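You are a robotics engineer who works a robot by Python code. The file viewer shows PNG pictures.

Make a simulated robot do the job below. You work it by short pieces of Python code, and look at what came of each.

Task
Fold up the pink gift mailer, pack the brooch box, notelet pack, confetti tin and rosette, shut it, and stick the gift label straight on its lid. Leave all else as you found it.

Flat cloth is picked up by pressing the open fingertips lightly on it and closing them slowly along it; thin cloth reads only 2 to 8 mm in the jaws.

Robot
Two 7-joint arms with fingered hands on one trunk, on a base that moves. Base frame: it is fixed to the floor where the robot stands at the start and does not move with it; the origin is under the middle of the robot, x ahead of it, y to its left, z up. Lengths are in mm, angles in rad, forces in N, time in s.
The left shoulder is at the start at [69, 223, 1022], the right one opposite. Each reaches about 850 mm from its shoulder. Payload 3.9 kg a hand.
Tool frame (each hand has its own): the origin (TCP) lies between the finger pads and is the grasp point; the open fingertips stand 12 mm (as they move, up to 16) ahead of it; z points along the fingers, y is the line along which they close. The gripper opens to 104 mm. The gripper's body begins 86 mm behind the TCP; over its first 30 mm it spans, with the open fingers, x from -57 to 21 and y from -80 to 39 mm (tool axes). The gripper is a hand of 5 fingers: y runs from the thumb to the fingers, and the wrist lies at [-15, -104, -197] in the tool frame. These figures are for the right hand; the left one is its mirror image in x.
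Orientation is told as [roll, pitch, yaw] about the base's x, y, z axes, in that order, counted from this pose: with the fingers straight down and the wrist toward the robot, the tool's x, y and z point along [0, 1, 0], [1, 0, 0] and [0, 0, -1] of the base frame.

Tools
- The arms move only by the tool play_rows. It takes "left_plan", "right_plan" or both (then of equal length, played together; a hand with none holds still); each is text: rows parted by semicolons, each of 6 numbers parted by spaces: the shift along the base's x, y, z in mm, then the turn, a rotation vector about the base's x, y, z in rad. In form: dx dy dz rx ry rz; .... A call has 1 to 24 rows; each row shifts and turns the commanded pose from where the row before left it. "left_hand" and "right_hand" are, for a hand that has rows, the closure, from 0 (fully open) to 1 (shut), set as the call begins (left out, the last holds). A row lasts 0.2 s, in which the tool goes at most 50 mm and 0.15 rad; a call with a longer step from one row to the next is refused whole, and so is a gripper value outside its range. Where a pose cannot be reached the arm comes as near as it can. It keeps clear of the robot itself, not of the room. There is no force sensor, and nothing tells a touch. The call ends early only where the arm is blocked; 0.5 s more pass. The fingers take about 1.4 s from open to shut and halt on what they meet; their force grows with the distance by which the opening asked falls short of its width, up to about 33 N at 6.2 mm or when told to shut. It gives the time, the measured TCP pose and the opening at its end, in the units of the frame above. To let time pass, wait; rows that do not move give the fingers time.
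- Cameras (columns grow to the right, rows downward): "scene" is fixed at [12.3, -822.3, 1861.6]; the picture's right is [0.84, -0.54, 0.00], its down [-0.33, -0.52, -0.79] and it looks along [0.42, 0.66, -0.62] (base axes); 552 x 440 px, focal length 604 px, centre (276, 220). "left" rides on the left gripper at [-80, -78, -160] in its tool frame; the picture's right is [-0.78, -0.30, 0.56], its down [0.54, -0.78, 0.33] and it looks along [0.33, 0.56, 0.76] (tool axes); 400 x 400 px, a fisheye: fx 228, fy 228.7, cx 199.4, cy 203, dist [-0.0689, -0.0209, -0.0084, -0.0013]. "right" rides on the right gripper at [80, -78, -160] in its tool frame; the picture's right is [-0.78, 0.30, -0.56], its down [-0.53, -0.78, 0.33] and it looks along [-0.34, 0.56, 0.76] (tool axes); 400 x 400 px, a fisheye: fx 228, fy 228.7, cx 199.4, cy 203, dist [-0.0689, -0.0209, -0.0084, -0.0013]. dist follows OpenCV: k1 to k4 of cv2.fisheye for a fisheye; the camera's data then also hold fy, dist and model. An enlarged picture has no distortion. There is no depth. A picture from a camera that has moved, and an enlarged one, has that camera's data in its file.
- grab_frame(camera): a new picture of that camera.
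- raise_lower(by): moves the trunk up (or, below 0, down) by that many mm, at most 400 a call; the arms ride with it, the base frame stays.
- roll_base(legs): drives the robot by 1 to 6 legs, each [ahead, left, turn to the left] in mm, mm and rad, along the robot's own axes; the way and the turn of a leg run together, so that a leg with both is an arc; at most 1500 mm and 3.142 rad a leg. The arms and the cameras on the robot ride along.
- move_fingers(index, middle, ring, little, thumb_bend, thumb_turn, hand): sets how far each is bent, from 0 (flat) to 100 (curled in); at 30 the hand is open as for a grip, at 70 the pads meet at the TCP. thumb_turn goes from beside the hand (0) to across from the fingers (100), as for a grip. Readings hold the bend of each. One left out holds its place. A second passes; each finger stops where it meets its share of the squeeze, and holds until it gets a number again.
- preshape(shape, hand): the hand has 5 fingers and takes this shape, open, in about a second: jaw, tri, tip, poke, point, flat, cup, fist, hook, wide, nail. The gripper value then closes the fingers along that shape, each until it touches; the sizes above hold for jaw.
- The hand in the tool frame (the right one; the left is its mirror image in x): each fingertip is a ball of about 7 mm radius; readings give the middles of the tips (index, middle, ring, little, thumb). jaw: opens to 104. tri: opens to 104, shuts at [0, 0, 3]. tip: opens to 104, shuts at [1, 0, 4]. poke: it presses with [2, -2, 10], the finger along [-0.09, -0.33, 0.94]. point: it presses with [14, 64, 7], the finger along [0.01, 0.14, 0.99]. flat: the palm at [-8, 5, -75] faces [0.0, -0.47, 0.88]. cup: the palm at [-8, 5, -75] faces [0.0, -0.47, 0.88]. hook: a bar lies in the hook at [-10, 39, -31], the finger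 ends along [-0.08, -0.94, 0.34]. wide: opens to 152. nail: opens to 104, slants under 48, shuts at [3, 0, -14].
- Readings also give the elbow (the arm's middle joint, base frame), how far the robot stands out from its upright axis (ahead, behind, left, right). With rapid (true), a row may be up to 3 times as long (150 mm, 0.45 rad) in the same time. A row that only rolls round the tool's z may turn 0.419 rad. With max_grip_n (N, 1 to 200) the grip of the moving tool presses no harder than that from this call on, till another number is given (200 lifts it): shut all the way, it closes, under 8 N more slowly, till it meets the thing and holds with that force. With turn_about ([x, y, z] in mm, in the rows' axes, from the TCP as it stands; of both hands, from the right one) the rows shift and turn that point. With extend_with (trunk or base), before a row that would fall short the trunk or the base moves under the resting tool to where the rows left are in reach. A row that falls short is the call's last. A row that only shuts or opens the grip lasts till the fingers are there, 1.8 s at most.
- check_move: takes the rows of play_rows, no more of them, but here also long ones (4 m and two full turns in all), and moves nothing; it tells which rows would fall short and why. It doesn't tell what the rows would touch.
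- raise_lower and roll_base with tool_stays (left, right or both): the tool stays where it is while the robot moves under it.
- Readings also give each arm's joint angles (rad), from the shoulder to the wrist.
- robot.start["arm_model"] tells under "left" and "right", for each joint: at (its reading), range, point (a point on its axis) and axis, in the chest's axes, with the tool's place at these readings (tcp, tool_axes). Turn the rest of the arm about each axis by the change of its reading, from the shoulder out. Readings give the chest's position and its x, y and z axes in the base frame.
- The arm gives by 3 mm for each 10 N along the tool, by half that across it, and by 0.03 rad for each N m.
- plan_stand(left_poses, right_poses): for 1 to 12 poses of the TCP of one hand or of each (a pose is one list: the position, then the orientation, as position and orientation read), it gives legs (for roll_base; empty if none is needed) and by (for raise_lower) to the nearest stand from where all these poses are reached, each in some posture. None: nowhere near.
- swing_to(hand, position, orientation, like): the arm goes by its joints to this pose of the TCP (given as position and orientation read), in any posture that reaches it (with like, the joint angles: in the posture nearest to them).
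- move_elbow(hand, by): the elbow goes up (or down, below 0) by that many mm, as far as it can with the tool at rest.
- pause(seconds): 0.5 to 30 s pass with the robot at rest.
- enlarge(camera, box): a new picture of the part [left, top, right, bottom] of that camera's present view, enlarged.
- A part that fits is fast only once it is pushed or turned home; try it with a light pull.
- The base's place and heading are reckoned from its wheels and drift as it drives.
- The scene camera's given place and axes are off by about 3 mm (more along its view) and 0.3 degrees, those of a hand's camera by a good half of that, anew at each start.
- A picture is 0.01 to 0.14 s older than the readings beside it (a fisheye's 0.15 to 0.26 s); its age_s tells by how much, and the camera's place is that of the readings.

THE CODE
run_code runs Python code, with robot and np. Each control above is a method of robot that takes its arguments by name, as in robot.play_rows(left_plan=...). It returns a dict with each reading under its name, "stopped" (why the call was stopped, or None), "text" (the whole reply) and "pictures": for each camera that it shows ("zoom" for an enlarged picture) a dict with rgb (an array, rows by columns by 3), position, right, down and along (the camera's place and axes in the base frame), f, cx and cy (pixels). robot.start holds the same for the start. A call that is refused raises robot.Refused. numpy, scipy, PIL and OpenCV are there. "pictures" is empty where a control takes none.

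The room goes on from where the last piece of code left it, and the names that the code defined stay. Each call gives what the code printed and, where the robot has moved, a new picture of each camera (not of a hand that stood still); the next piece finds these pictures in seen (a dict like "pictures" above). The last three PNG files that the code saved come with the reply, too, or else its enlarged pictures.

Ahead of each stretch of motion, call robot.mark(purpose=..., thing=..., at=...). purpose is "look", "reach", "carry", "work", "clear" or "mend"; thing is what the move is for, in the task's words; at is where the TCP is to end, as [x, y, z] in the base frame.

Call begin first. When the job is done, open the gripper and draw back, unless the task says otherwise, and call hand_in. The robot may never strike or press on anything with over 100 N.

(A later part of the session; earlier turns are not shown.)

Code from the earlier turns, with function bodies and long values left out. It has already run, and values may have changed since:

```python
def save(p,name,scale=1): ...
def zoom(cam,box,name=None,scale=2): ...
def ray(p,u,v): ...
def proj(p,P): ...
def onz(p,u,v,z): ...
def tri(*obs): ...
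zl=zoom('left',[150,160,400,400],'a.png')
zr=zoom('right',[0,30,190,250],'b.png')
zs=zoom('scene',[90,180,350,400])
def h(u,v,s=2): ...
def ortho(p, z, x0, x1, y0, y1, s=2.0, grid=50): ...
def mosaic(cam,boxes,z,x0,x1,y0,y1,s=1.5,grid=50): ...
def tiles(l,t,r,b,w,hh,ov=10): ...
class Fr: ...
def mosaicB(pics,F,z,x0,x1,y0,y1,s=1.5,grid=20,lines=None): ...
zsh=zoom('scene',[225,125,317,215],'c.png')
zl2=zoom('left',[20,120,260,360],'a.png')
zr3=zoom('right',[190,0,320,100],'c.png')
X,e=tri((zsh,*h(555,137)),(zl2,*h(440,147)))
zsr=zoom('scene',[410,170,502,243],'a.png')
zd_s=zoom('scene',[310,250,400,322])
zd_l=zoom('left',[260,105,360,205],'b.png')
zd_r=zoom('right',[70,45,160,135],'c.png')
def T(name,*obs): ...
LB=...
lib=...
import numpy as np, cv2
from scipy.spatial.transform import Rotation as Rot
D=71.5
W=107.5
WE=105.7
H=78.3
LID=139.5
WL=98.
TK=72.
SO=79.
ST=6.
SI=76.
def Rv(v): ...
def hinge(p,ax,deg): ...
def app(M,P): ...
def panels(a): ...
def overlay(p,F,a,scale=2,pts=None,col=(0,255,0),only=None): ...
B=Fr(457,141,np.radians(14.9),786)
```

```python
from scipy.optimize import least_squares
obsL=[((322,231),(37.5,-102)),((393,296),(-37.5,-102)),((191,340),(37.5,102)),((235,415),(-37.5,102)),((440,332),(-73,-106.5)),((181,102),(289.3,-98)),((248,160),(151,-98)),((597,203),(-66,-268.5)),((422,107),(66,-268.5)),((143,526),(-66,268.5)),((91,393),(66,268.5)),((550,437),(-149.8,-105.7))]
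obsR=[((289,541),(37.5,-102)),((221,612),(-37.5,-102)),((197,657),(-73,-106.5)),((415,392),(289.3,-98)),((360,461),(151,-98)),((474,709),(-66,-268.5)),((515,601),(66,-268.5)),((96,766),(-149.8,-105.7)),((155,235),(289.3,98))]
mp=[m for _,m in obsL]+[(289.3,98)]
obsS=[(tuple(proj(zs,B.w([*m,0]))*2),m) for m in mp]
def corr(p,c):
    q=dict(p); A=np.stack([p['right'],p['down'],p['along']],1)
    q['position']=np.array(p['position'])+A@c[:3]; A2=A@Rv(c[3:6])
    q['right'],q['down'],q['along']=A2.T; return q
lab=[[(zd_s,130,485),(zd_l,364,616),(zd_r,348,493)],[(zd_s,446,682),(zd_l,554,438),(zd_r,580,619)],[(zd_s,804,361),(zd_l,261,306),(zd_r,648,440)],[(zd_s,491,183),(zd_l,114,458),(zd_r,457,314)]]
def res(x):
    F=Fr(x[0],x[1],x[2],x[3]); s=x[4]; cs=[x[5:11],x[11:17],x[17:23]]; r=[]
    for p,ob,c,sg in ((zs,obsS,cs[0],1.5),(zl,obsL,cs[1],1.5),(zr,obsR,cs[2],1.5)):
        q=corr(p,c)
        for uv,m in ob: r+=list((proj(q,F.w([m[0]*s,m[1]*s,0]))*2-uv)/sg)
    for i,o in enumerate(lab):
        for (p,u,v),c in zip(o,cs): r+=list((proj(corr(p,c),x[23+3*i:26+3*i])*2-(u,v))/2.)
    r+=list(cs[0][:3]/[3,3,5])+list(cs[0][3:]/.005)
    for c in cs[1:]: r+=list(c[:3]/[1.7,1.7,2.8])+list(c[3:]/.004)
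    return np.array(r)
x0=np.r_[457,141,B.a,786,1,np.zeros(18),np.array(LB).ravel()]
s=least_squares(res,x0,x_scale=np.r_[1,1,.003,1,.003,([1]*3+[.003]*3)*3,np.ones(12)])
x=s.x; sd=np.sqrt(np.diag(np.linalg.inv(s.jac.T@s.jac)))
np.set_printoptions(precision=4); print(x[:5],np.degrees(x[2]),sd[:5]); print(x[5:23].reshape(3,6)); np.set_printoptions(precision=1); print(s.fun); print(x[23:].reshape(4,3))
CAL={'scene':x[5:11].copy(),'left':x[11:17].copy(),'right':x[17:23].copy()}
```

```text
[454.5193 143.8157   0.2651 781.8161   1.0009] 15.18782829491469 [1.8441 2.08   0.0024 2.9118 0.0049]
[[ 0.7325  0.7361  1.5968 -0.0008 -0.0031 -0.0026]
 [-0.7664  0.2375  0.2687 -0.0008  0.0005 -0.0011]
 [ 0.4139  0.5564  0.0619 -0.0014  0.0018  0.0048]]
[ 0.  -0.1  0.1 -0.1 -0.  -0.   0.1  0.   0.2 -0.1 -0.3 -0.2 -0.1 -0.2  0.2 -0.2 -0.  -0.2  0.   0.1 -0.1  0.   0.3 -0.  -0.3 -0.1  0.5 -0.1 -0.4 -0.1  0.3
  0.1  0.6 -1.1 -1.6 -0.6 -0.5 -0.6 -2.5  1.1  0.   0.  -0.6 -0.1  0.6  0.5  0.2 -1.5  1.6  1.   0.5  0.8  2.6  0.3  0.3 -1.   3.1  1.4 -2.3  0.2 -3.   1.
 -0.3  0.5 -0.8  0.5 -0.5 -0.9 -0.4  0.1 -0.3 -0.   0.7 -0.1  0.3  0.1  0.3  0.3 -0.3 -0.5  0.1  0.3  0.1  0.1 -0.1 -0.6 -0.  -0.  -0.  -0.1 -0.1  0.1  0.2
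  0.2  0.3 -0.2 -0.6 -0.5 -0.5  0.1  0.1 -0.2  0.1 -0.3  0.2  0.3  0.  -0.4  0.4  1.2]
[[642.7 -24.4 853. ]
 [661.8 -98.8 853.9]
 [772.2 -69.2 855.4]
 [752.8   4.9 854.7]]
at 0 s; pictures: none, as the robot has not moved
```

```python
B0=Fr(454.5,143.8,0.2651,782.0); Tb=B0   # table frame = the blank's start frame
R0m=np.array([[0,1,0],[1,0,0],[0,0,-1.]]).T
def rpy2R(o): return Rot.from_euler('xyz',o).as_matrix()@R0m
def R2rpy(R): return Rot.from_matrix(R@R0m.T).as_euler('xyz')
AM=robot.start['arm_model']
def fk(hand,q):
    m=AM[hand]; R=np.eye(3); t=np.zeros(3); pts=[]
    for i in range(7):
        p=np.array(m['point'][i]); a=np.array(m['axis'][i]); a=a/np.linalg.norm(a); pts.append(R@p+t)
        Ri=Rv(a*(q[i]-m['at'][i])); t=t+R@(p-Ri@p); R=R@Ri
    return R@np.array(m['tcp'])+t,R@np.array(m['tool_axes']).T,np.array(pts)
def ik(hand,P,R,chest,q0,w=0.02):
    cp,cR=chest; Pl=cR.T@(np.array(P)-cp); Rl=cR.T@R
    rg=np.array(AM[hand]['range']); lo=rg[:,0]+.03; hi=rg[:,1]-.03
    def f(q):
        p,r,_=fk(hand,q); return np.r_[(p-Pl)/100,Rot.from_matrix(r@Rl.T).as_rotvec()*2,w*(q-q0)]
    s=least_squares(f,np.clip(q0,lo+1e-3,hi-1e-3),bounds=(lo,hi))
    return s.x,np.linalg.norm(s.fun[:3])*100,np.linalg.norm(s.fun[3:6])/2,cp+cR@fk(hand,s.x)[2][3]
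def chest_of(r): return np.array(r['chest position'],float),np.array(r['chest axes'],float).T
st=robot.start
for hd in ('left','right'):
    p,r,pts=fk(hd,np.array(st[hd+'_joint angles'])); cp,cR=chest_of(st); print(cp+cR@p,st[hd+'_position'],R2rpy(cR@r),cp+cR@pts[3])
def ori(F,yaw=0,pitch=0,roll=0):
    # yaw about z (deg, in frame F); pitch>0 steepens the flat fingers (wrist goes forward); roll about the hand's heading
    return F.R@Rv([0,0,np.radians(yaw)])@Rv([np.radians(roll),0,0])@Rv([0,np.radians(pitch),0])@R0m
def tcp_for(tipw,R,tip): return np.array(tipw)-R@np.array(tip,float)
FT=np.array([0,106,-19.])
poses={'L front0':('left',[-165,20,-9],ori(Tb,-45),FT),'L front1':('left',[-60,20,60],ori(Tb,-45),FT),
'L back0':('left',[50,85,8],ori(Tb,-90),FT),'L back1':('left',[-70,85,85],ori(Tb,-90),FT),
'L flap0':('left',[-170,240,-9],ori(Tb,-45),FT),'L flap1':('left',[-115,110,140],ori(Tb,-90),FT),
'L pinch':('left',[-115,104,30],ori(Tb,-90),np.zeros(3)),
'R hold a':('right',[20,-30,10],ori(Tb,90),np.zeros(3)),'R hold b':('right',[-165,-40,10],ori(Tb,90),np.zeros(3)),'R hold c':('right',[-140,-40,10],ori(Tb,30),np.zeros(3)),
'R flap0':('right',[-170,-240,-9],ori(Tb,45),FT),'R flap1':('right',[-115,-110,140],ori(Tb,90),FT),'R ear':('right',[-30,-150,40],ori(Tb,90),FT),
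'R pinch':('right',[-115,-104,30],ori(Tb,90),np.zeros(3))}
cp,cR=chest_of(st)
for name,(bx,by,ba,up) in {'asis+150':(0,0,0,150),'turned+150':(-25,15,.265,150),'turned+0':(-25,15,.265,0)}.items():
    Rb=Rv([0,0,ba]); ch=(np.array([bx,by,up])+Rb@cp,Rb@cR); print(name)
    for k,(hd,tp,R,tip) in poses.items():
        q0=np.array([0.3,1.2,-.3 if hd=='left' else .3,1.8,1.5,-.8,1.])
        q,e,er,el=ik(hd,tcp_for(Tb.w(tp),R,tip),R,ch,np.array(st[hd+'_joint angles'])*.5+q0*.5)
        print('  ',k,np.round(q,2).tolist(),round(e,1),round(er,2),Tb.l(el))
```

```text
[ 564.3  128.  1063.9] [564.7, 126.1, 1060.7] [-0. -0.  0.] [ 367.5  352.5 1062.4]
[ 447.3 -256.8  973.8] [448.4, -258.4, 971.3] [-0. -0.  0.] [ 124.3 -474.4 1225.8]
asis+150
   L front0 [0.18, 1.22, -1.33, 2.48, -0.44, -0.92, 1.21] 12.8 0.03 [-271.5  468.2  260.4]
   L front1 [0.6, 1.36, -1.13, 2.48, 0.42, -0.81, 0.85] 17.3 0.06 [-229.3  472.5  313.8]
   L back0 [0.51, 0.98, -0.41, 1.55, 1.61, -1.24, -1.22] 0.0 0.0 [-211.   417.   215.4]
   L back1 [0.74, 1.59, -1.0, 2.12, 1.94, -0.75, -1.09] 0.1 0.0 [-251.3  490.4  386.6]
   L flap0 [0.6, 1.86, -1.95, 2.22, 1.53, 0.48, -0.67] 0.1 0.0 [-302.3  495.6  456.7]
   L flap1 [1.18, 1.82, -1.36, 2.29, 2.06, -0.83, -1.15] 0.1 0.0 [-315.5  501.8  429.7]
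   L pinch [0.57, 1.34, -0.91, 2.28, 1.39, -0.75, -0.58] 0.0 0.0 [-227.1  470.6  310.2]
   R hold a [-1.12, 2.54, 0.88, 1.98, 2.34, -0.18, -1.19] 172.5 0.33 [-250.8 -491.9  444.9]
   R hold b [0.79, 0.33, -1.12, 1.97, 1.03, -1.32, -0.56] 0.0 0.0 [-317.9 -385.   131.3]
   R hold c [0.59, 0.26, -1.16, 2.13, 0.17, -1.44, 0.51] 0.0 0.0 [-363.1 -349.8   95.8]
   R flap0 [-0.02, 1.21, -0.49, 2.24, 1.02, -0.67, -0.34] 0.0 0.0 [-558.4 -541.6  264.2]
   R flap1 [-1.12, 2.38, 1.02, 1.97, 2.2, -0.72, -1.06] 0.0 0.0 [-289.5 -523.   440.1]
   R ear [0.92, 0.47, -0.73, 1.46, 1.39, -1.54, -1.21] 0.1 0.0 [-304.8 -438.9  176.2]
   R pinch [0.85, 0.4, -0.97, 1.87, 1.21, -1.39, -0.73] 0.0 0.0 [-311.7 -411.3  150.4]
turned+150
   L front0 [0.38, 0.91, -1.2, 2.43, 0.09, -1.06, 0.64] 0.0 0.0 [-383.4  471.4  179.1]
   L front1 [0.74, 0.86, -1.07, 2.35, 0.58, -1.17, 0.51] 0.0 0.0 [-303.8  460.8  199.8]
   L back0 [0.96, 0.57, -0.74, 1.23, 1.46, -1.37, -1.26] 0.0 0.0 [-223.1  389.2  194.3]
   L back1 [0.78, 0.89, -0.67, 1.9, 1.54, -1.35, -0.9] 0.0 0.0 [-297.9  470.5  216.7]
   L flap0 [0.74, 1.66, -1.61, 2.26, 0.08, -0.16, 0.82] 0.1 0.0 [-433.5  552.7  398.6]
   L flap1 [0.69, 1.03, -0.49, 2.1, 1.65, -1.4, -0.82] 0.0 0.0 [-331.1  501.5  243.5]
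   L pinch [0.81, 0.8, -0.94, 2.03, 1.33, -1.16, -0.65] 0.0 0.0 [-282.1  449.2  201.1]
   R hold a [0.96, 0.34, -0.83, 1.41, 1.24, -1.32, -0.89] 0.0 0.0 [-204.3 -316.8  170.7]
   R hold b [0.64, 0.62, -0.92, 2.13, 1.05, -1.25, -0.5] 0.0 0.0 [-301.3 -399.9  146.5]
   R hold c [0.46, 0.5, -0.95, 2.29, 0.16, -1.43, 0.6] 0.0 0.0 [-343.5 -365.1  108.2]
   R flap0 [0.23, 1.68, -1.13, 2.25, -0.25, -0.15, 1.18] 0.2 0.0 [-420.  -549.   407.6]
   R flap1 [0.62, 0.97, -0.38, 2.09, 1.62, -1.48, -0.82] 0.0 0.0 [-334.4 -487.9  224. ]
   R ear [0.69, 0.8, -0.48, 1.6, 1.51, -1.47, -1.21] 0.0 0.0 [-303.4 -449.7  191. ]
   R pinch [0.67, 0.72, -0.74, 2.03, 1.27, -1.31, -0.7] 0.0 0.0 [-301.6 -427.   168.6]
turned+0
   L front0 [1.11, 0.85, -1.21, 2.48, 1.0, -1.35, 0.68] 48.2 0.24 [-242.7  458.1  103.5]
   L front1 [1.14, 0.8, -0.88, 2.48, 1.06, -1.52, 0.63] 4.0 0.02 [-228.1  448.7  108.4]
   L back0 [1.14, 0.63, -0.67, 1.44, 1.54, -1.6, -1.0] 0.0 0.0 [-200.1  408.    91.9]
   L back1 [1.03, 0.83, -0.49, 1.98, 1.7, -1.67, -0.63] 0.0 0.0 [-249.1  460.6   99.3]
   L flap0 [1.29, 2.04, -1.6, 2.48, 1.77, -0.53, -0.62] 8.5 0.05 [-544.3  525.4  302. ]
   L flap1 [1.03, 0.88, -0.3, 2.09, 1.85, -1.8, -0.5] 0.0 0.0 [-258.9  474.2  111.1]
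   L pinch [1.04, 0.75, -0.72, 2.18, 1.54, -1.49, -0.4] 0.0 0.0 [-235.   439.3   84.7]
   R hold a [-1.12, 2.54, 1.13, 1.7, 2.22, -0.67, -0.83] 17.6 0.07 [-154.7 -393.1  299.4]
   R hold b [-0.86, 2.5, 0.88, 2.32, 1.71, -0.39, -0.11] 0.0 0.0 [-182.9 -404.   360. ]
   R hold c [-1.12, 2.54, 1.19, 2.48, 0.83, -1.16, 1.56] 4.3 0.02 [-154.7 -392.7  300.6]
   R flap0 [-0.67, 0.79, 0.88, 2.48, 1.53, -1.29, -0.55] 7.3 0.04 [-588.9 -465.4   91.6]
   R flap1 [-0.51, 1.96, 0.84, 2.09, 2.37, -1.07, -0.94] 0.0 0.0 [-328.  -519.5  334.6]
   R ear [-0.94, 2.06, 0.94, 1.74, 2.37, -1.0, -1.27] 0.0 0.0 [-269.9 -502.9  299.3]
   R pinch [-0.91, 2.25, 0.98, 2.18, 2.06, -0.66, -0.62] 0.0 0.0 [-226.2 -465.4  326.4]
at 0 s; pictures: none, as the robot has not moved
```

```python
from scipy.spatial.transform import Slerp
from scipy.interpolate import CubicSpline, PchipInterpolator
S=dict(robot.start); cmd={}
def meas(hd): return np.array(S[hd+'_position'],float),rpy2R(S[hd+'_orientation'])
def sync(*hs):
    for hd in hs or ('left','right'): cmd[hd]=meas(hd)
def upd(r):
    S.update({k:v for k,v in r.items() if k!='pictures'})
    if r.get('stopped'): print('STOPPED:',r['stopped'])
    return r
def tips(hd): return np.array(S[hd+'_fingertips'],float)
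def tipsw(hd): P,R=meas(hd); return P+tips(hd)@R.T
def rep(*hs):
    for hd in hs or ('left','right'):
        P,R=meas(hd); Pc,Rc=cmd[hd]
        print(hd,'TCP(T)',Tb.l(P),'err',(P-Pc)@Tb.R,'rot mrad',Rot.from_matrix(R@Rc.T).as_rotvec()@Tb.R*1000,'gap',S[hd+'_finger_gap'],'q',np.round(S[hd+'_joint angles'],2).tolist(),'elbow',Tb.l(S[hd+'_elbow']))
        print('    tips(T)',Tb.l(tipsw(hd)).round(1).tolist(),'bend',S[hd+'_bend'])
def rows_of(hd,poses):
    P,R=cmd[hd]; out=[]
    for P2,R2 in poses:
        out.append(np.r_[P2-P,Rot.from_matrix(R2@R.T).as_rotvec()]); P,R=P2,R2
    return out
def txt(rows): return '; '.join(' '.join(f'{v:.3f}' for v in r[:3])+' '+' '.join(f'{v:.5f}' for v in r[3:]) for r in rows)
def play(left=None,right=None,lh=None,rh=None,verbose=False,**kw):
    pl={k:list(v) for k,v in (('left',left),('right',right)) if v is not None}
    n=max(len(v) for v in pl.values())
    for k in pl: pl[k]+= [pl[k][-1]]*(n-len(pl[k]))
    nch=int(np.ceil(n/24)); ed=np.linspace(0,n,nch+1).round().astype(int)
    for a,b in zip(ed[:-1],ed[1:]):
        args=dict(kw)
        for k in pl: args[k+'_plan']=txt(rows_of(k,pl[k][a:b]))
        if a==0:
            if lh is not None: args['left_hand']=lh
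            if rh is not None: args['right_hand']=rh
        r=upd(robot.play_rows(**args))
        for k in pl: cmd[k]=pl[k][b-1]
        if verbose or r.get('stopped'): print(r['text'][:600])
        if r.get('stopped'): return r
    return r
def check(left=None,right=None):
    args={}
    for k,v in (('left',left),('right',right)):
        if v is None: continue
        idx=np.unique(np.linspace(0,len(v)-1,min(24,len(v))).round().astype(int)); args[k]=[v[i] for i in idx]
    n=max(len(v) for v in args.values())
    r=robot.check_move(**{k+'_plan':txt(rows_of(k,v+[v[-1]]*(n-len(v)))) for k,v in args.items()}); print(r['text'][:900]); return r
def path(hd,wps,tip=(0,0,0),step=40,rstep=.13,n=None,start=None,ease=True,smooth=True):
    """wps: list of (world point of 'tip', R or None). Returns evenly timed poses."""
    tip=np.array(tip,float); P,R=start or cmd[hd]
    pts=[P+R@tip]; Rs=[R]
    for p,r in wps: pts.append(np.array(p,float)); Rs.append(Rs[-1] if r is None else r)
    pts=np.array(pts); rot=Rot.from_matrix(np.array(Rs))
    d=np.maximum(np.maximum(np.linalg.norm(np.diff(pts,axis=0),axis=1)/step,(rot[1:]*rot[:-1].inv()).magnitude()/rstep),1e-3)
    t=np.r_[0,np.cumsum(d)]; sl=Slerp(t,rot)
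    f=PchipInterpolator(t,pts) if (smooth and len(pts)>2) else (lambda s:np.stack([np.interp(s,t,pts[:,i]) for i in range(3)],-1))
    N=n or max(1,int(np.ceil(t[-1]+(1 if ease and t[-1]>1.5 else 0))))
    while True:
        w=np.ones(N)
        if ease and N>2: w[0]=w[-1]=.5
        s=np.minimum(np.cumsum(w)/w.sum()*t[-1],t[-1]); Rr=sl(s).as_matrix(); out=[(p-r@tip,r) for p,r in zip(f(s),Rr)]
        a=[(P,R)]+out
        if max(np.linalg.norm(y[0]-x[0]) for x,y in zip(a[:-1],a[1:]))<49.5 and max(Rot.from_matrix(y[1]@x[1].T).magnitude() for x,y in zip(a[:-1],a[1:]))<.149: return out
        N+=1
def cal(p,cam): return corr(p,CAL[cam])
def Z(cam,box): return cal(zoom(cam,box),cam)
robot.mark(purpose='reach',thing='pink gift mailer',at=list(Tb.w([18,-38,10])))
r=upd(robot.roll_base(legs=[[-24,18,0.265]])); print(r['text'])
r=upd(robot.raise_lower(by=180,tool_stays='both')); print(r['text'])
r=upd(robot.preshape(shape='flat',hand='left')); r=upd(robot.preshape(shape='tip',hand='right')); print(r['text'])
sync()
```

```text
clock: 1.7
left_position: [484.8, 287.2, 1061.6]
left_orientation: [0.002, 0.002, 0.267]
left_finger_gap: 103.2
left_shape: jaw
left_bend: [30.0, 30.0, 30.0, 30.0, 30.0, 97.0]
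left_fingertips: [[-6.1, 57.9, 3.1], [10.9, 58.8, 4.0], [27.8, 59.2, 0.1], [43.2, 56.6, -18.4], [-0.1, -59.1, 2.0]]
left_joint angles: [1.868, 0.45, -0.895, 1.613, 1.052, -1.953, 0.888]
left_elbow: [234.6, 451.1, 1062.9]
right_position: [474.3, -114.6, 971.0]
right_orientation: [0.002, 0.001, 0.269]
right_finger_gap: 103.5
right_shape: jaw
right_bend: [30.0, 30.0, 30.0, 30.0, 30.0, 97.0]
right_fingertips: [[6.1, 58.3, 2.8], [-10.8, 59.5, 3.6], [-28.7, 59.4, -0.1], [-42.9, 56.9, -18.9], [0.5, -59.5, 1.2]]
right_joint angles: [0.021, 2.238, 0.471, 2.224, 1.669, -0.946, 1.04]
right_elbow: [220.7, -410.0, 1226.3]
trunk travel left (down, up): [-150.0, 241.0]
robot x, y, heading: [-29.2, 14.5, 0.269]
stands out: [642.0, 432.0, 430.0, 555.0]
chest position: [3.8, 22.8, 1030.5]
chest axes: [[0.9433, 0.2591, -0.2074], [-0.2647, 0.9643, 0.0006], [0.2001, 0.0543, 0.9783]]
clock: 5.1
left_position: [484.0, 286.3, 1060.3]
left_orientation: [0.002, 0.004, 0.269]
left_finger_gap: 103.2
left_shape: jaw
left_bend: [30.0, 30.0, 30.0, 30.0, 30.0, 97.0]
left_fingertips: [[-6.1, 57.9, 3.1], [10.9, 58.8, 4.0], [27.8, 59.2, 0.1], [43.2, 56.6, -18.4], [-0.1, -59.1, 2.0]]
left_joint angles: [1.351, 0.539, -1.094, 1.658, 0.843, -1.569, 0.934]
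left_elbow: [158.5, 456.1, 1153.0]
right_position: [475.3, -114.5, 971.2]
right_orientation: [0.002, 0.003, 0.269]
right_finger_gap: 103.9
right_shape: jaw
right_bend: [30.0, 30.0, 30.0, 30.0, 30.0, 97.0]
right_fingertips: [[6.1, 58.3, 2.8], [-10.8, 59.5, 3.6], [-28.7, 59.4, -0.1], [-42.9, 56.9, -18.9], [0.5, -59.5, 1.2]]
right_joint angles: [-0.812, 2.313, 0.447, 2.147, 0.874, -0.703, 1.611]
right_elbow: [282.0, -378.1, 1353.6]
trunk travel left (down, up): [-330.0, 61.0]
robot x, y, heading: [-29.2, 14.6, 0.267]
stands out: [643.0, 349.0, 453.0, 539.0]
chest position: [-50.1, 8.8, 1214.4]
chest axes: [[0.9642, 0.2646, -0.0172], [-0.2647, 0.9643, 0.0006], [0.0167, 0.004, 0.9999]]
clock: 6.9
left_position: [486.0, 286.8, 1061.5]
left_orientation: [0.002, 0.002, 0.269]
left_finger_gap: 0.2
left_shape: flat
left_bend: [0.0, 0.0, 0.0, 4.0, 32.0, 0.0]
left_fingertips: [[-12.4, 95.9, -24.0], [10.7, 105.5, -18.8], [33.3, 97.7, -24.1], [53.5, 72.2, -32.3], [-41.4, 55.9, -46.8]]
left_joint angles: [1.351, 0.539, -1.094, 1.658, 0.845, -1.569, 0.934]
left_elbow: [162.4, 456.9, 1156.0]
right_position: [475.2, -114.5, 971.7]
right_orientation: [0.002, 0.003, 0.269]
right_finger_gap: 103.0
right_shape: tip
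right_bend: [31.0, 92.0, 94.0, 92.0, 30.0, 97.0]
right_fingertips: [[1.1, 58.0, 3.4], [-8.7, -2.5, -46.6], [-25.5, -7.6, -52.7], [-36.9, -9.0, -56.2], [0.5, -59.5, 1.2]]
right_joint angles: [-0.81, 2.313, 0.447, 2.149, 0.874, -0.703, 1.609]
right_elbow: [280.0, -373.2, 1357.1]
trunk travel left (down, up): [-330.0, 61.0]
robot x, y, heading: [-29.3, 14.6, 0.267]
stands out: [683.0, 349.0, 452.0, 539.0]
chest position: [-50.1, 8.8, 1214.5]
chest axes: [[0.9642, 0.2646, -0.0171], [-0.2647, 0.9643, 0.0006], [0.0167, 0.004, 0.9999]]
at 7 s; pictures: scene, right, left
```

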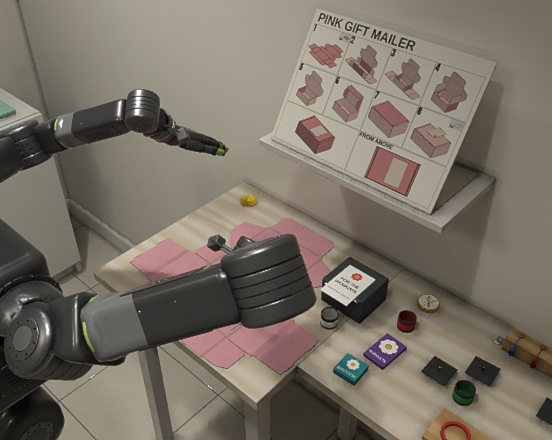

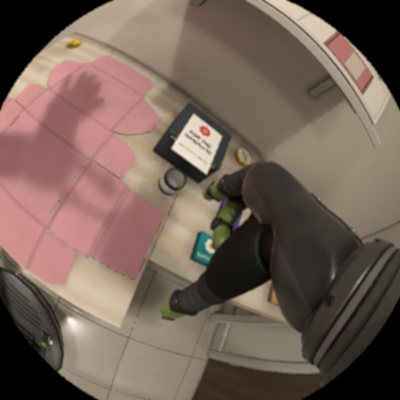

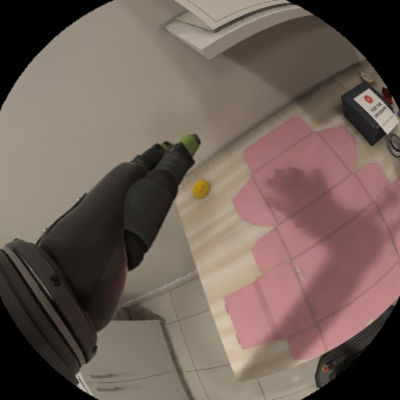

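```python
r=upd(robot.move_elbow(hand='right',by=-300)); print(r['text'][:100]); rep('right')
def pinkness(rgb):
    a=rgb.astype(float)+4; s=a.sum(-1)
    return (a[...,0]-a[...,1])/s-0.5*(a[...,1]-a[...,2])/s, s/3
zl=Z('left',[210,100,400,370]); zr=Z('right',[0,50,180,290]); zs=Z('scene',[90,180,350,400])
save(overlay(zl,B0,{},3),'a.png'); save(overlay(zr,B0,{},3),'b.png'); save(overlay(zs,B0,{},2),'c.png')
```

```text
clock: 8.2
left_position: [486.1, 286.4, 1061.2]
left_orientation: [0.002, 0.002, 0.267]
left_finger
right TCP(T) [ -47.9 -254.8  189.6] err [-0.2 -0.1 -0.1] rot mrad [0. 0. 0.] gap 104.1 q [-1.16, 2.07, 0.92, 2.14, 0.9, -0.96, 1.33] elbow [-320.1 -499.4  490. ]
    tips(T) [[9.7, -253.7, 187.2], [-51.5, -264.6, 236.1], [-54.6, -280.4, 245.0], [-56.9, -291.9, 251.9], [-107.9, -254.8, 187.8]] bend [30.0, 93.0, 95.0, 96.0, 30.0, 97.0]
at 8 s; pictures: scene, a.png, b.png, c.png
```

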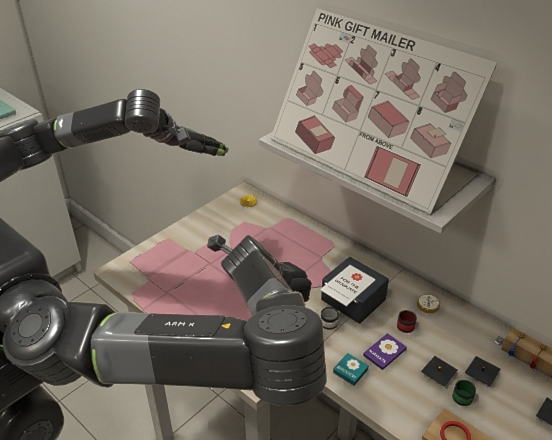

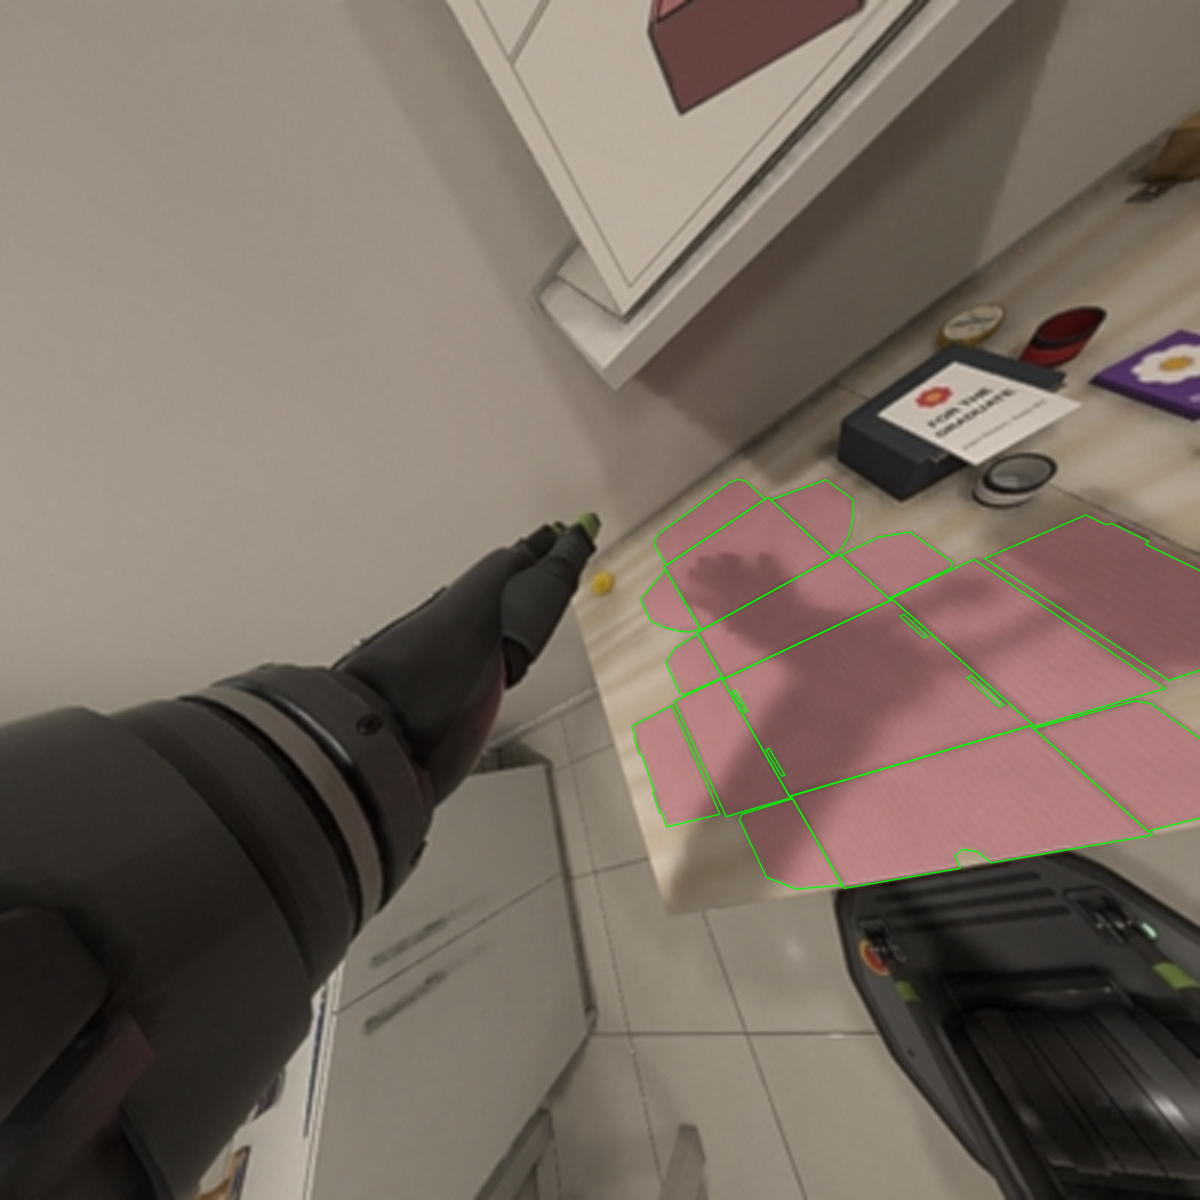

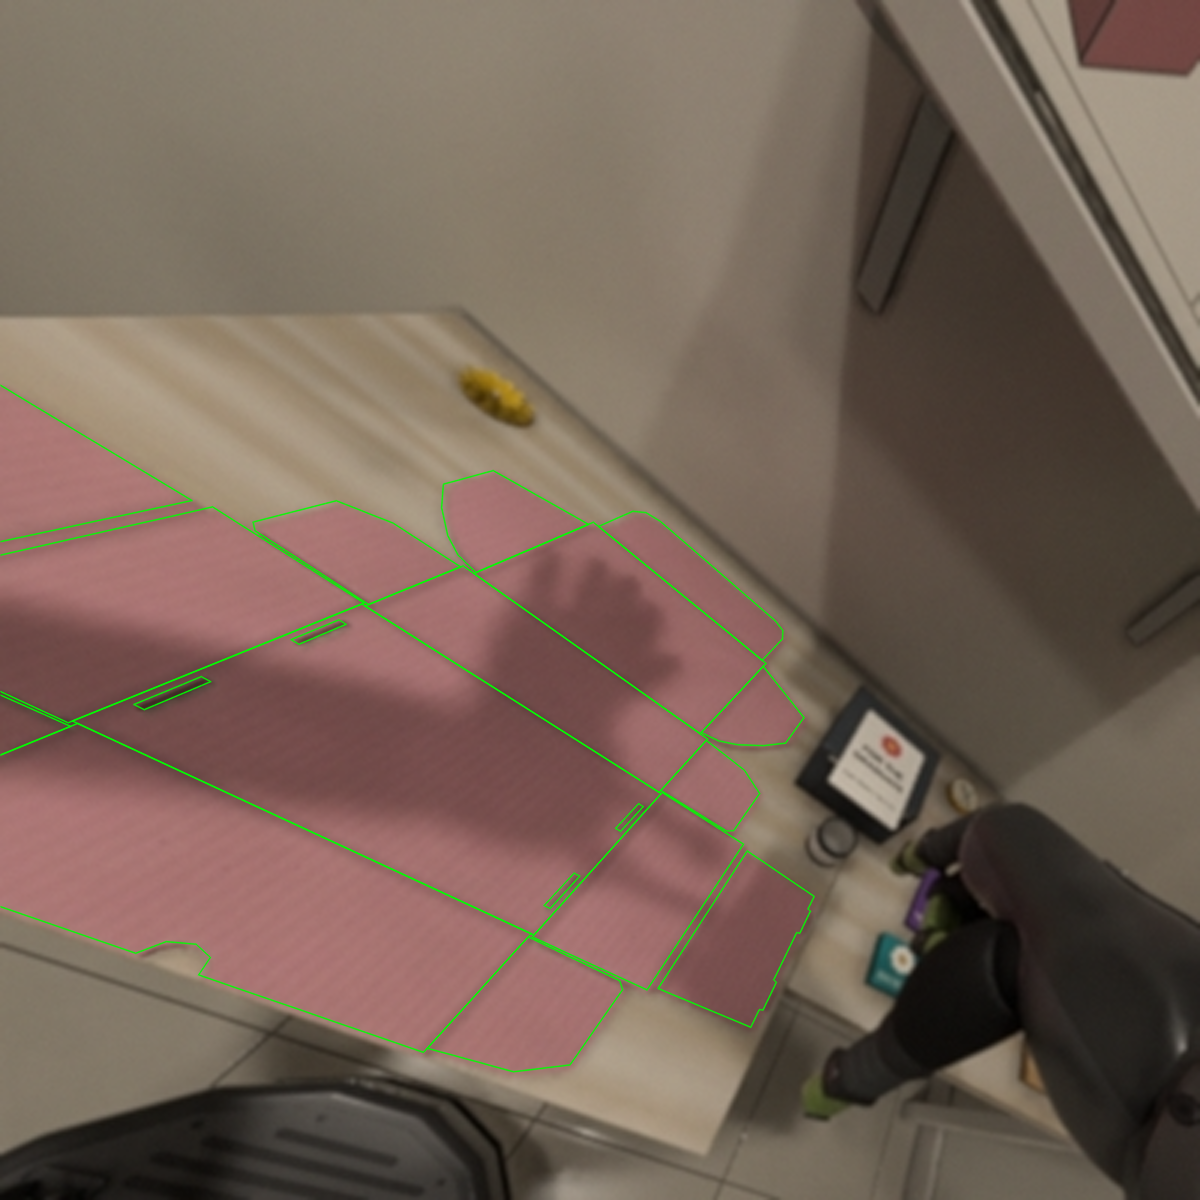

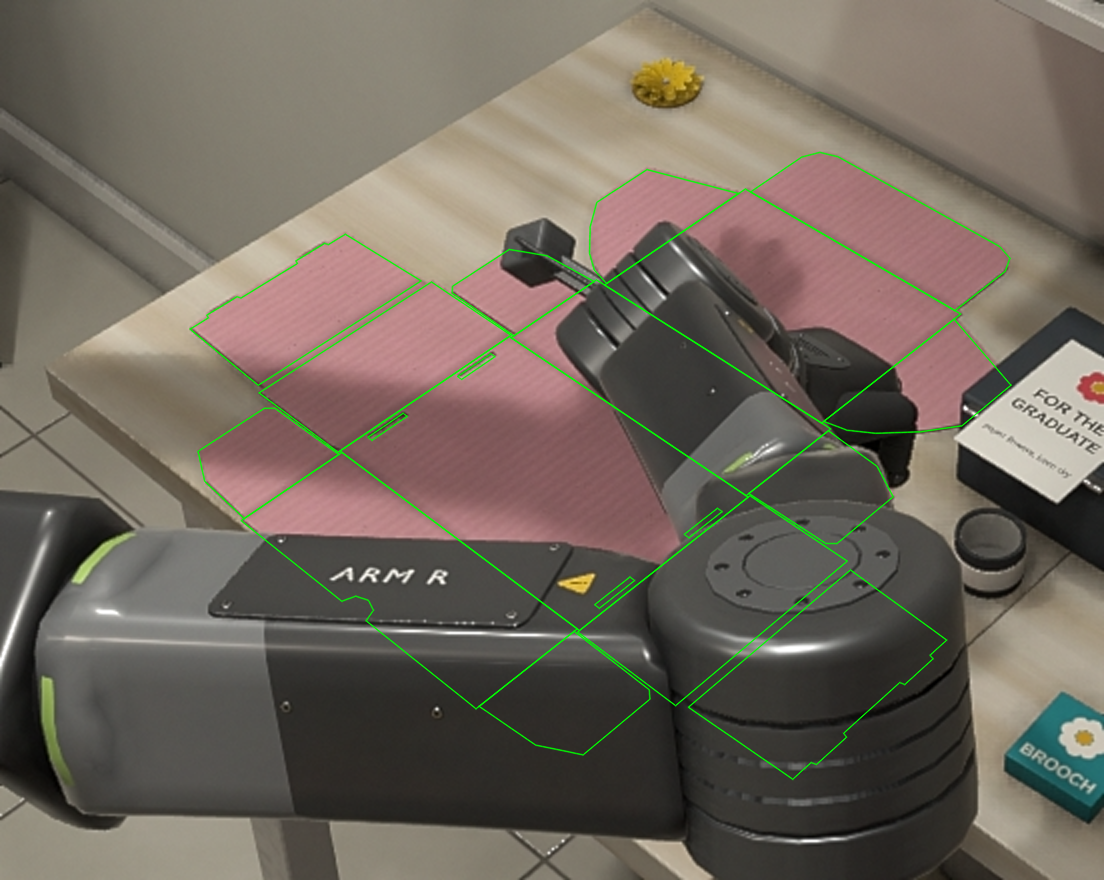

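```python
ch=chest_of(S); print(Tb.l(ch[0]))
Rh=ori(Tb,90)
q0=np.array(S['right_joint angles'])
for tgt in ([18,-38,110],[-10,-100,130],[-20,-130,150]):
  for like in ([0.9,0.5,-0.83,1.41,1.24,-1.32,-0.89],[0.3,0.8,-0.2,1.5,1.5,-1.3,-1.0]):
    q,e,er,el=ik('right',Tb.w(tgt),Rh,ch,np.array(like)); print(tgt,np.round(q,2).tolist(),round(e,1),Tb.l(el))
    for t in np.linspace(0,1,6):
        p,r,pts=fk('right',q0+(q-q0)*t); print('    ',Tb.l(ch[0]+ch[1]@p),Tb.l(ch[0]+ch[1]@pts[3]))
```

```text
[-523.1    0.6  434.8]
[18, -38, 110] [0.96, 0.3, -0.84, 1.22, 1.35, -1.39, -0.95] 0.0 [-219.1 -304.   260.3]
     [ -50.3 -254.6  189.9] [-321.5 -500.8  490.3]
     [ -68.1 -470.3  204.9] [-431.6 -543.9  466.1]
     [-124.9 -534.9  129. ] [-485.2 -543.   368.4]
     [-106.1 -434.8   35.1] [-446.4 -497.4  260.8]
     [ -31.3 -239.1   27.3] [-336.  -413.5  213.7]
     [ 18. -38. 110.] [-219.1 -304.   260.3]
[18, -38, 110] [0.88, 0.22, -0.65, 1.22, 1.19, -1.5, -0.98] 0.0 [-228.  -280.4  238.6]
     [ -50.3 -254.6  189.9] [-321.5 -500.8  490.3]
     [ -65.8 -478.3  211.7] [-434.6 -544.7  462.2]
     [-128.6 -552.8  135.8] [-490.8 -541.1  360.1]
     [-114.3 -457.1   33.7] [-453.8 -489.6  247.7]
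     [ -35.3 -255.9   20. ] [-344.4 -397.9  195.9]
     [ 18. -38. 110.] [-228.  -280.4  238.6]
[-10, -100, 130] [0.91, 0.49, -0.79, 1.43, 1.42, -1.44, -0.92] 0.0 [-244.9 -362.   259.8]
     [ -50.3 -254.6  189.9] [-321.5 -500.8  490.3]
     [ -70.2 -447.9  207.6] [-423.  -541.4  474.4]
     [-123.4 -511.6  153.1] [-478.5 -546.9  391.5]
     [-116.7 -437.2   78.2] [-454.2 -515.6  292. ]
     [ -57.4 -276.8   66. ] [-360.2 -451.3  235.9]
     [ -10. -100.  130.] [-244.9 -362.   259.8]
[-10, -100, 130] [0.82, 0.39, -0.59, 1.43, 1.28, -1.58, -0.95] 0.0 [-251.9 -334.6  232.7]
     [ -50.3 -254.6  189.9] [-321.5 -500.8  490.3]
     [ -68.6 -456.1  213.3] [-426.6 -542.7  469.5]
     [-127.5 -527.9  158.1] [-484.7 -545.3  380.9]
     [-125.  -456.5   76.4] [-461.7 -507.6  275.3]
     [ -62.4 -291.3   59.2] [-367.7 -434.2  213.5]
     [ -10. -100.  130.] [-251.9 -334.6  232.7]
[-20, -130, 150] [0.9, 0.57, -0.75, 1.5, 1.48, -1.49, -0.91] 0.0 [-255.  -386.   267.5]
     [ -50.3 -254.6  189.9] [-321.5 -500.8  490.3]
     [ -70.3 -439.6  211. ] [-419.4 -540.2  478.3]
     [-122.  -503.2  166.4] [-474.9 -548.   401.8]
     [-119.2 -439.   101.2] [-455.4 -522.5  306.8]
     [ -65.9 -294.    90.4] [-367.7 -466.3  249.8]
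     [ -20. -130.  150.] [-255.  -386.   267.5]
[-20, -130, 150] [0.81, 0.46, -0.55, 1.5, 1.33, -1.63, -0.93] 0.0 [-259.5 -358.   238.5]
     [ -50.3 -254.6  189.9] [-321.5 -500.8  490.3]
     [ -68.9 -447.7  216.4] [-423.2 -541.6  473. ]
     [-126.  -518.6  171. ] [-481.2 -546.7  390.3]
     [-127.2 -456.8   99.5] [-462.4 -514.7  288.7]
     [ -70.9 -307.1   84.3] [-373.9 -449.2  225.7]
     [ -20. -130.  150.] [-259.5 -358.   238.5]
at 8 s; pictures: none, as the robot has not moved
```

```python
robot.mark(purpose='reach',thing='pink gift mailer',at=list(Tb.w([18,-38,10])))
try:
    r=upd(robot.swing_to(hand='right',position=list(Tb.w([-10,-110,140])),orientation=list(R2rpy(Rh)),like=[0.9,0.55,-0.75,1.45,1.45,-1.45,-0.91])); print(r['text'][:60])
    sync('right'); rep('right')
except robot.Refused as e: print('refused',e)
```

```text
clock: 13.4
left_position: [485.5, 286.7, 1060.6]
left_orien
right TCP(T) [  -9.7 -109.5  139.6] err [0. 0. 0.] rot mrad [0. 0. 0.] gap 104.1 q [0.9, 0.5, -0.74, 1.45, 1.43, -1.49, -0.91] elbow [-247.  -365.   260.3]
    tips(T) [[-10.9, -51.8, 137.4], [0.4, -113.1, 186.0], [16.2, -116.2, 194.8], [27.8, -118.6, 201.6], [-9.8, -169.4, 137.7]] bend [30.0, 93.0, 95.0, 96.0, 30.0, 97.0]
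at 13 s; pictures: scene, right
```

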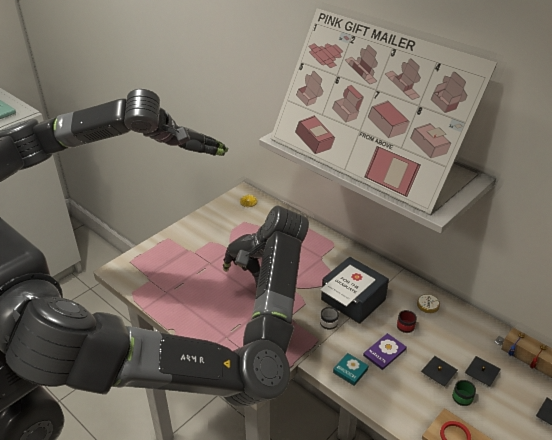

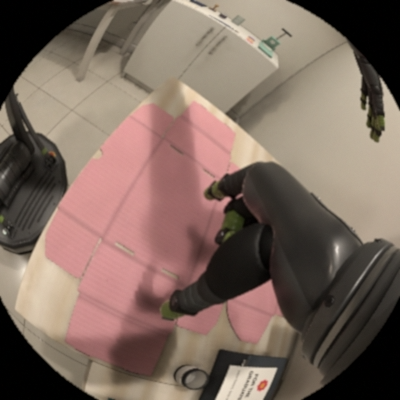

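```python
print(tips('right'),tips('left'))
FL=tips('left').copy(); RING=FL[2].copy()
Rl=ori(Tb,-30)
pr=path('right',[(Tb.w([12,-48,50]),Rh),(Tb.w([18,-38,15]),Rh)],step=35)
pl=path('left',[(Tb.w([-60,130,170]),ori(Tb,-20)),(Tb.w([-185,75,50]),Rl),(Tb.w([-200,55,-20]),Rl)],tip=RING,step=45)
print(len(pl),len(pr))
check(left=pl,right=pr)
```

```text
[[  0.9  57.7   2.2]
 [ -9.7  -3.7 -46.5]
 [-25.4  -6.9 -55.4]
 [-36.9  -9.3 -62.3]
 [  0.3 -59.9   2. ]] [[-12.4  95.9 -24. ]
 [ 10.7 105.5 -18.8]
 [ 33.3  97.7 -24.1]
 [ 54.   71.2 -30.5]
 [-40.   56.  -47.3]]
13 6
left hand would fall short: row 8, 9 (row 8: joint 4 at its end (1 is at the shoulder); short by 22.0 mm and 0.017 rad; another posture of the arm reaches the last pose; with extend_with the robot looks for a place from which the rows are in reach)
left fingertips at the last pose, as now bent (base frame): [[232.0, 101.0, 763.0], [248.0, 121.0, 758.0], [246.0, 144.0, 763.0], [225.0, 171.0, 770.0], [187.0, 84.0, 786.0]]
right fingertips at the last pose, as now bent (base frame): [[466.0, 167.0, 795.0], [491.0, 110.0, 844.0], [507.0, 111.0, 853.0], [518.0, 112.0, 860.0], [497.0, 53.0, 795.0]]
at 13 s; pictures: scene
```

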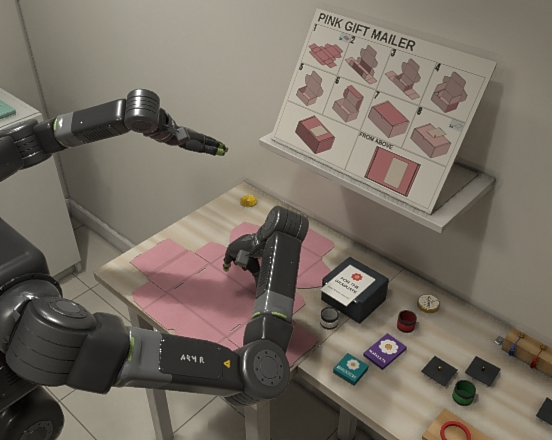

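```python
q=np.array(S['left_joint angles']); 
for a in (2.5,2.3,2.1): 
    q[3]=a; pts=fk('left',q)[2]; print(a,np.linalg.norm(pts[5]-pts[1]))
def wristd(hd,poses):
    cp,cR=chest_of(S); sh=cp+cR@np.array(AM[hd]['point'][1]); w=np.array([15 if hd=='left' else -15,-104,-197.])
    return [int(np.linalg.norm(P+R@w-sh)) for P,R in poses]
Rl=ori(Tb,-38)
pl=path('left',[(Tb.w([20,110,130]),ori(Tb,-25)),(Tb.w([-120,50,45]),Rl),(Tb.w([-180,30,12]),Rl),(Tb.w([-200,25,-20]),Rl)],tip=RING,step=45)
print(wristd('left',pl)); check(left=pl,right=pr)
```

```text
2.5 237.80973585643898
2.3 294.7468346348954
2.1 348.8403156830732
[443, 417, 394, 373, 356, 341, 327, 313, 303, 297, 292, 302, 316]
every row is in reach
left fingertips at the last pose, as now bent (base frame): [[234.0, 74.0, 763.0], [252.0, 91.0, 758.0], [254.0, 115.0, 763.0], [237.0, 145.0, 770.0], [186.0, 64.0, 786.0]]
right fingertips at the last pose, as now bent (base frame): [[466.0, 167.0, 795.0], [491.0, 110.0, 844.0], [507.0, 111.0, 853.0], [518.0, 112.0, 860.0], [497.0, 53.0, 795.0]]
at 13 s; pictures: scene
```

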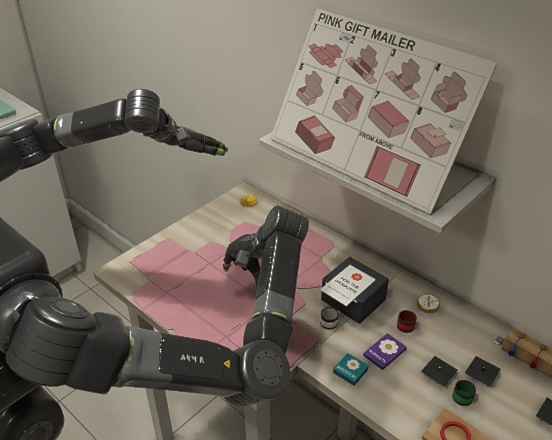

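```python
pr=path('right',[(Tb.w([12,-48,50]),Rh),(Tb.w([18,-38,15]),Rh)],n=len(pl))
play(left=pl,right=pr); rep()
zr=Z('right',[40,120,300,380]); zl=Z('left',[140,60,400,320])
save(overlay(zr,B0,{},2,pts=tipsw('right')[[0,4]]),'a.png'); save(overlay(zl,B0,{},2,pts=np.r_[tipsw('left'),tipsw('right')[[0,4]]]),'b.png')
```

```text
left TCP(T) [-298.9   59.6  -40.9] err [-1.4  0.7  3.2] rot mrad [ 1.1 -3.4 -6.9] gap 0.2 q [0.39, 0.75, -1.56, 2.23, -0.16, -1.1, 1.02] elbow [-393.7  432.9  202.3]
    tips(T) [[-231.5, -9.7, -16.7], [-209.7, 2.4, -21.9], [-201.8, 25.0, -16.5], [-207.7, 55.8, -7.6], [-280.9, -7.5, 5.9]] bend [0.0, 0.0, 0.0, 2.0, 70.0, 0.0]
right TCP(T) [ 16.1 -38.4  16. ] err [-1.9 -0.4  1. ] rot mrad [-2.  -6.   2.1] gap 104.1 q [0.85, 0.24, -0.84, 1.05, 1.3, -1.26, -1.13] elbow [-235.4 -287.4  227.1]
    tips(T) [[15.1, 19.3, 13.7], [25.5, -41.9, 62.6], [41.2, -45.1, 71.6], [52.7, -47.5, 78.5], [15.9, -98.3, 14.1]] bend [30.0, 93.0, 95.0, 96.0, 30.0, 97.0]
at 17 s; pictures: scene, right, left, a.png, b.png
```

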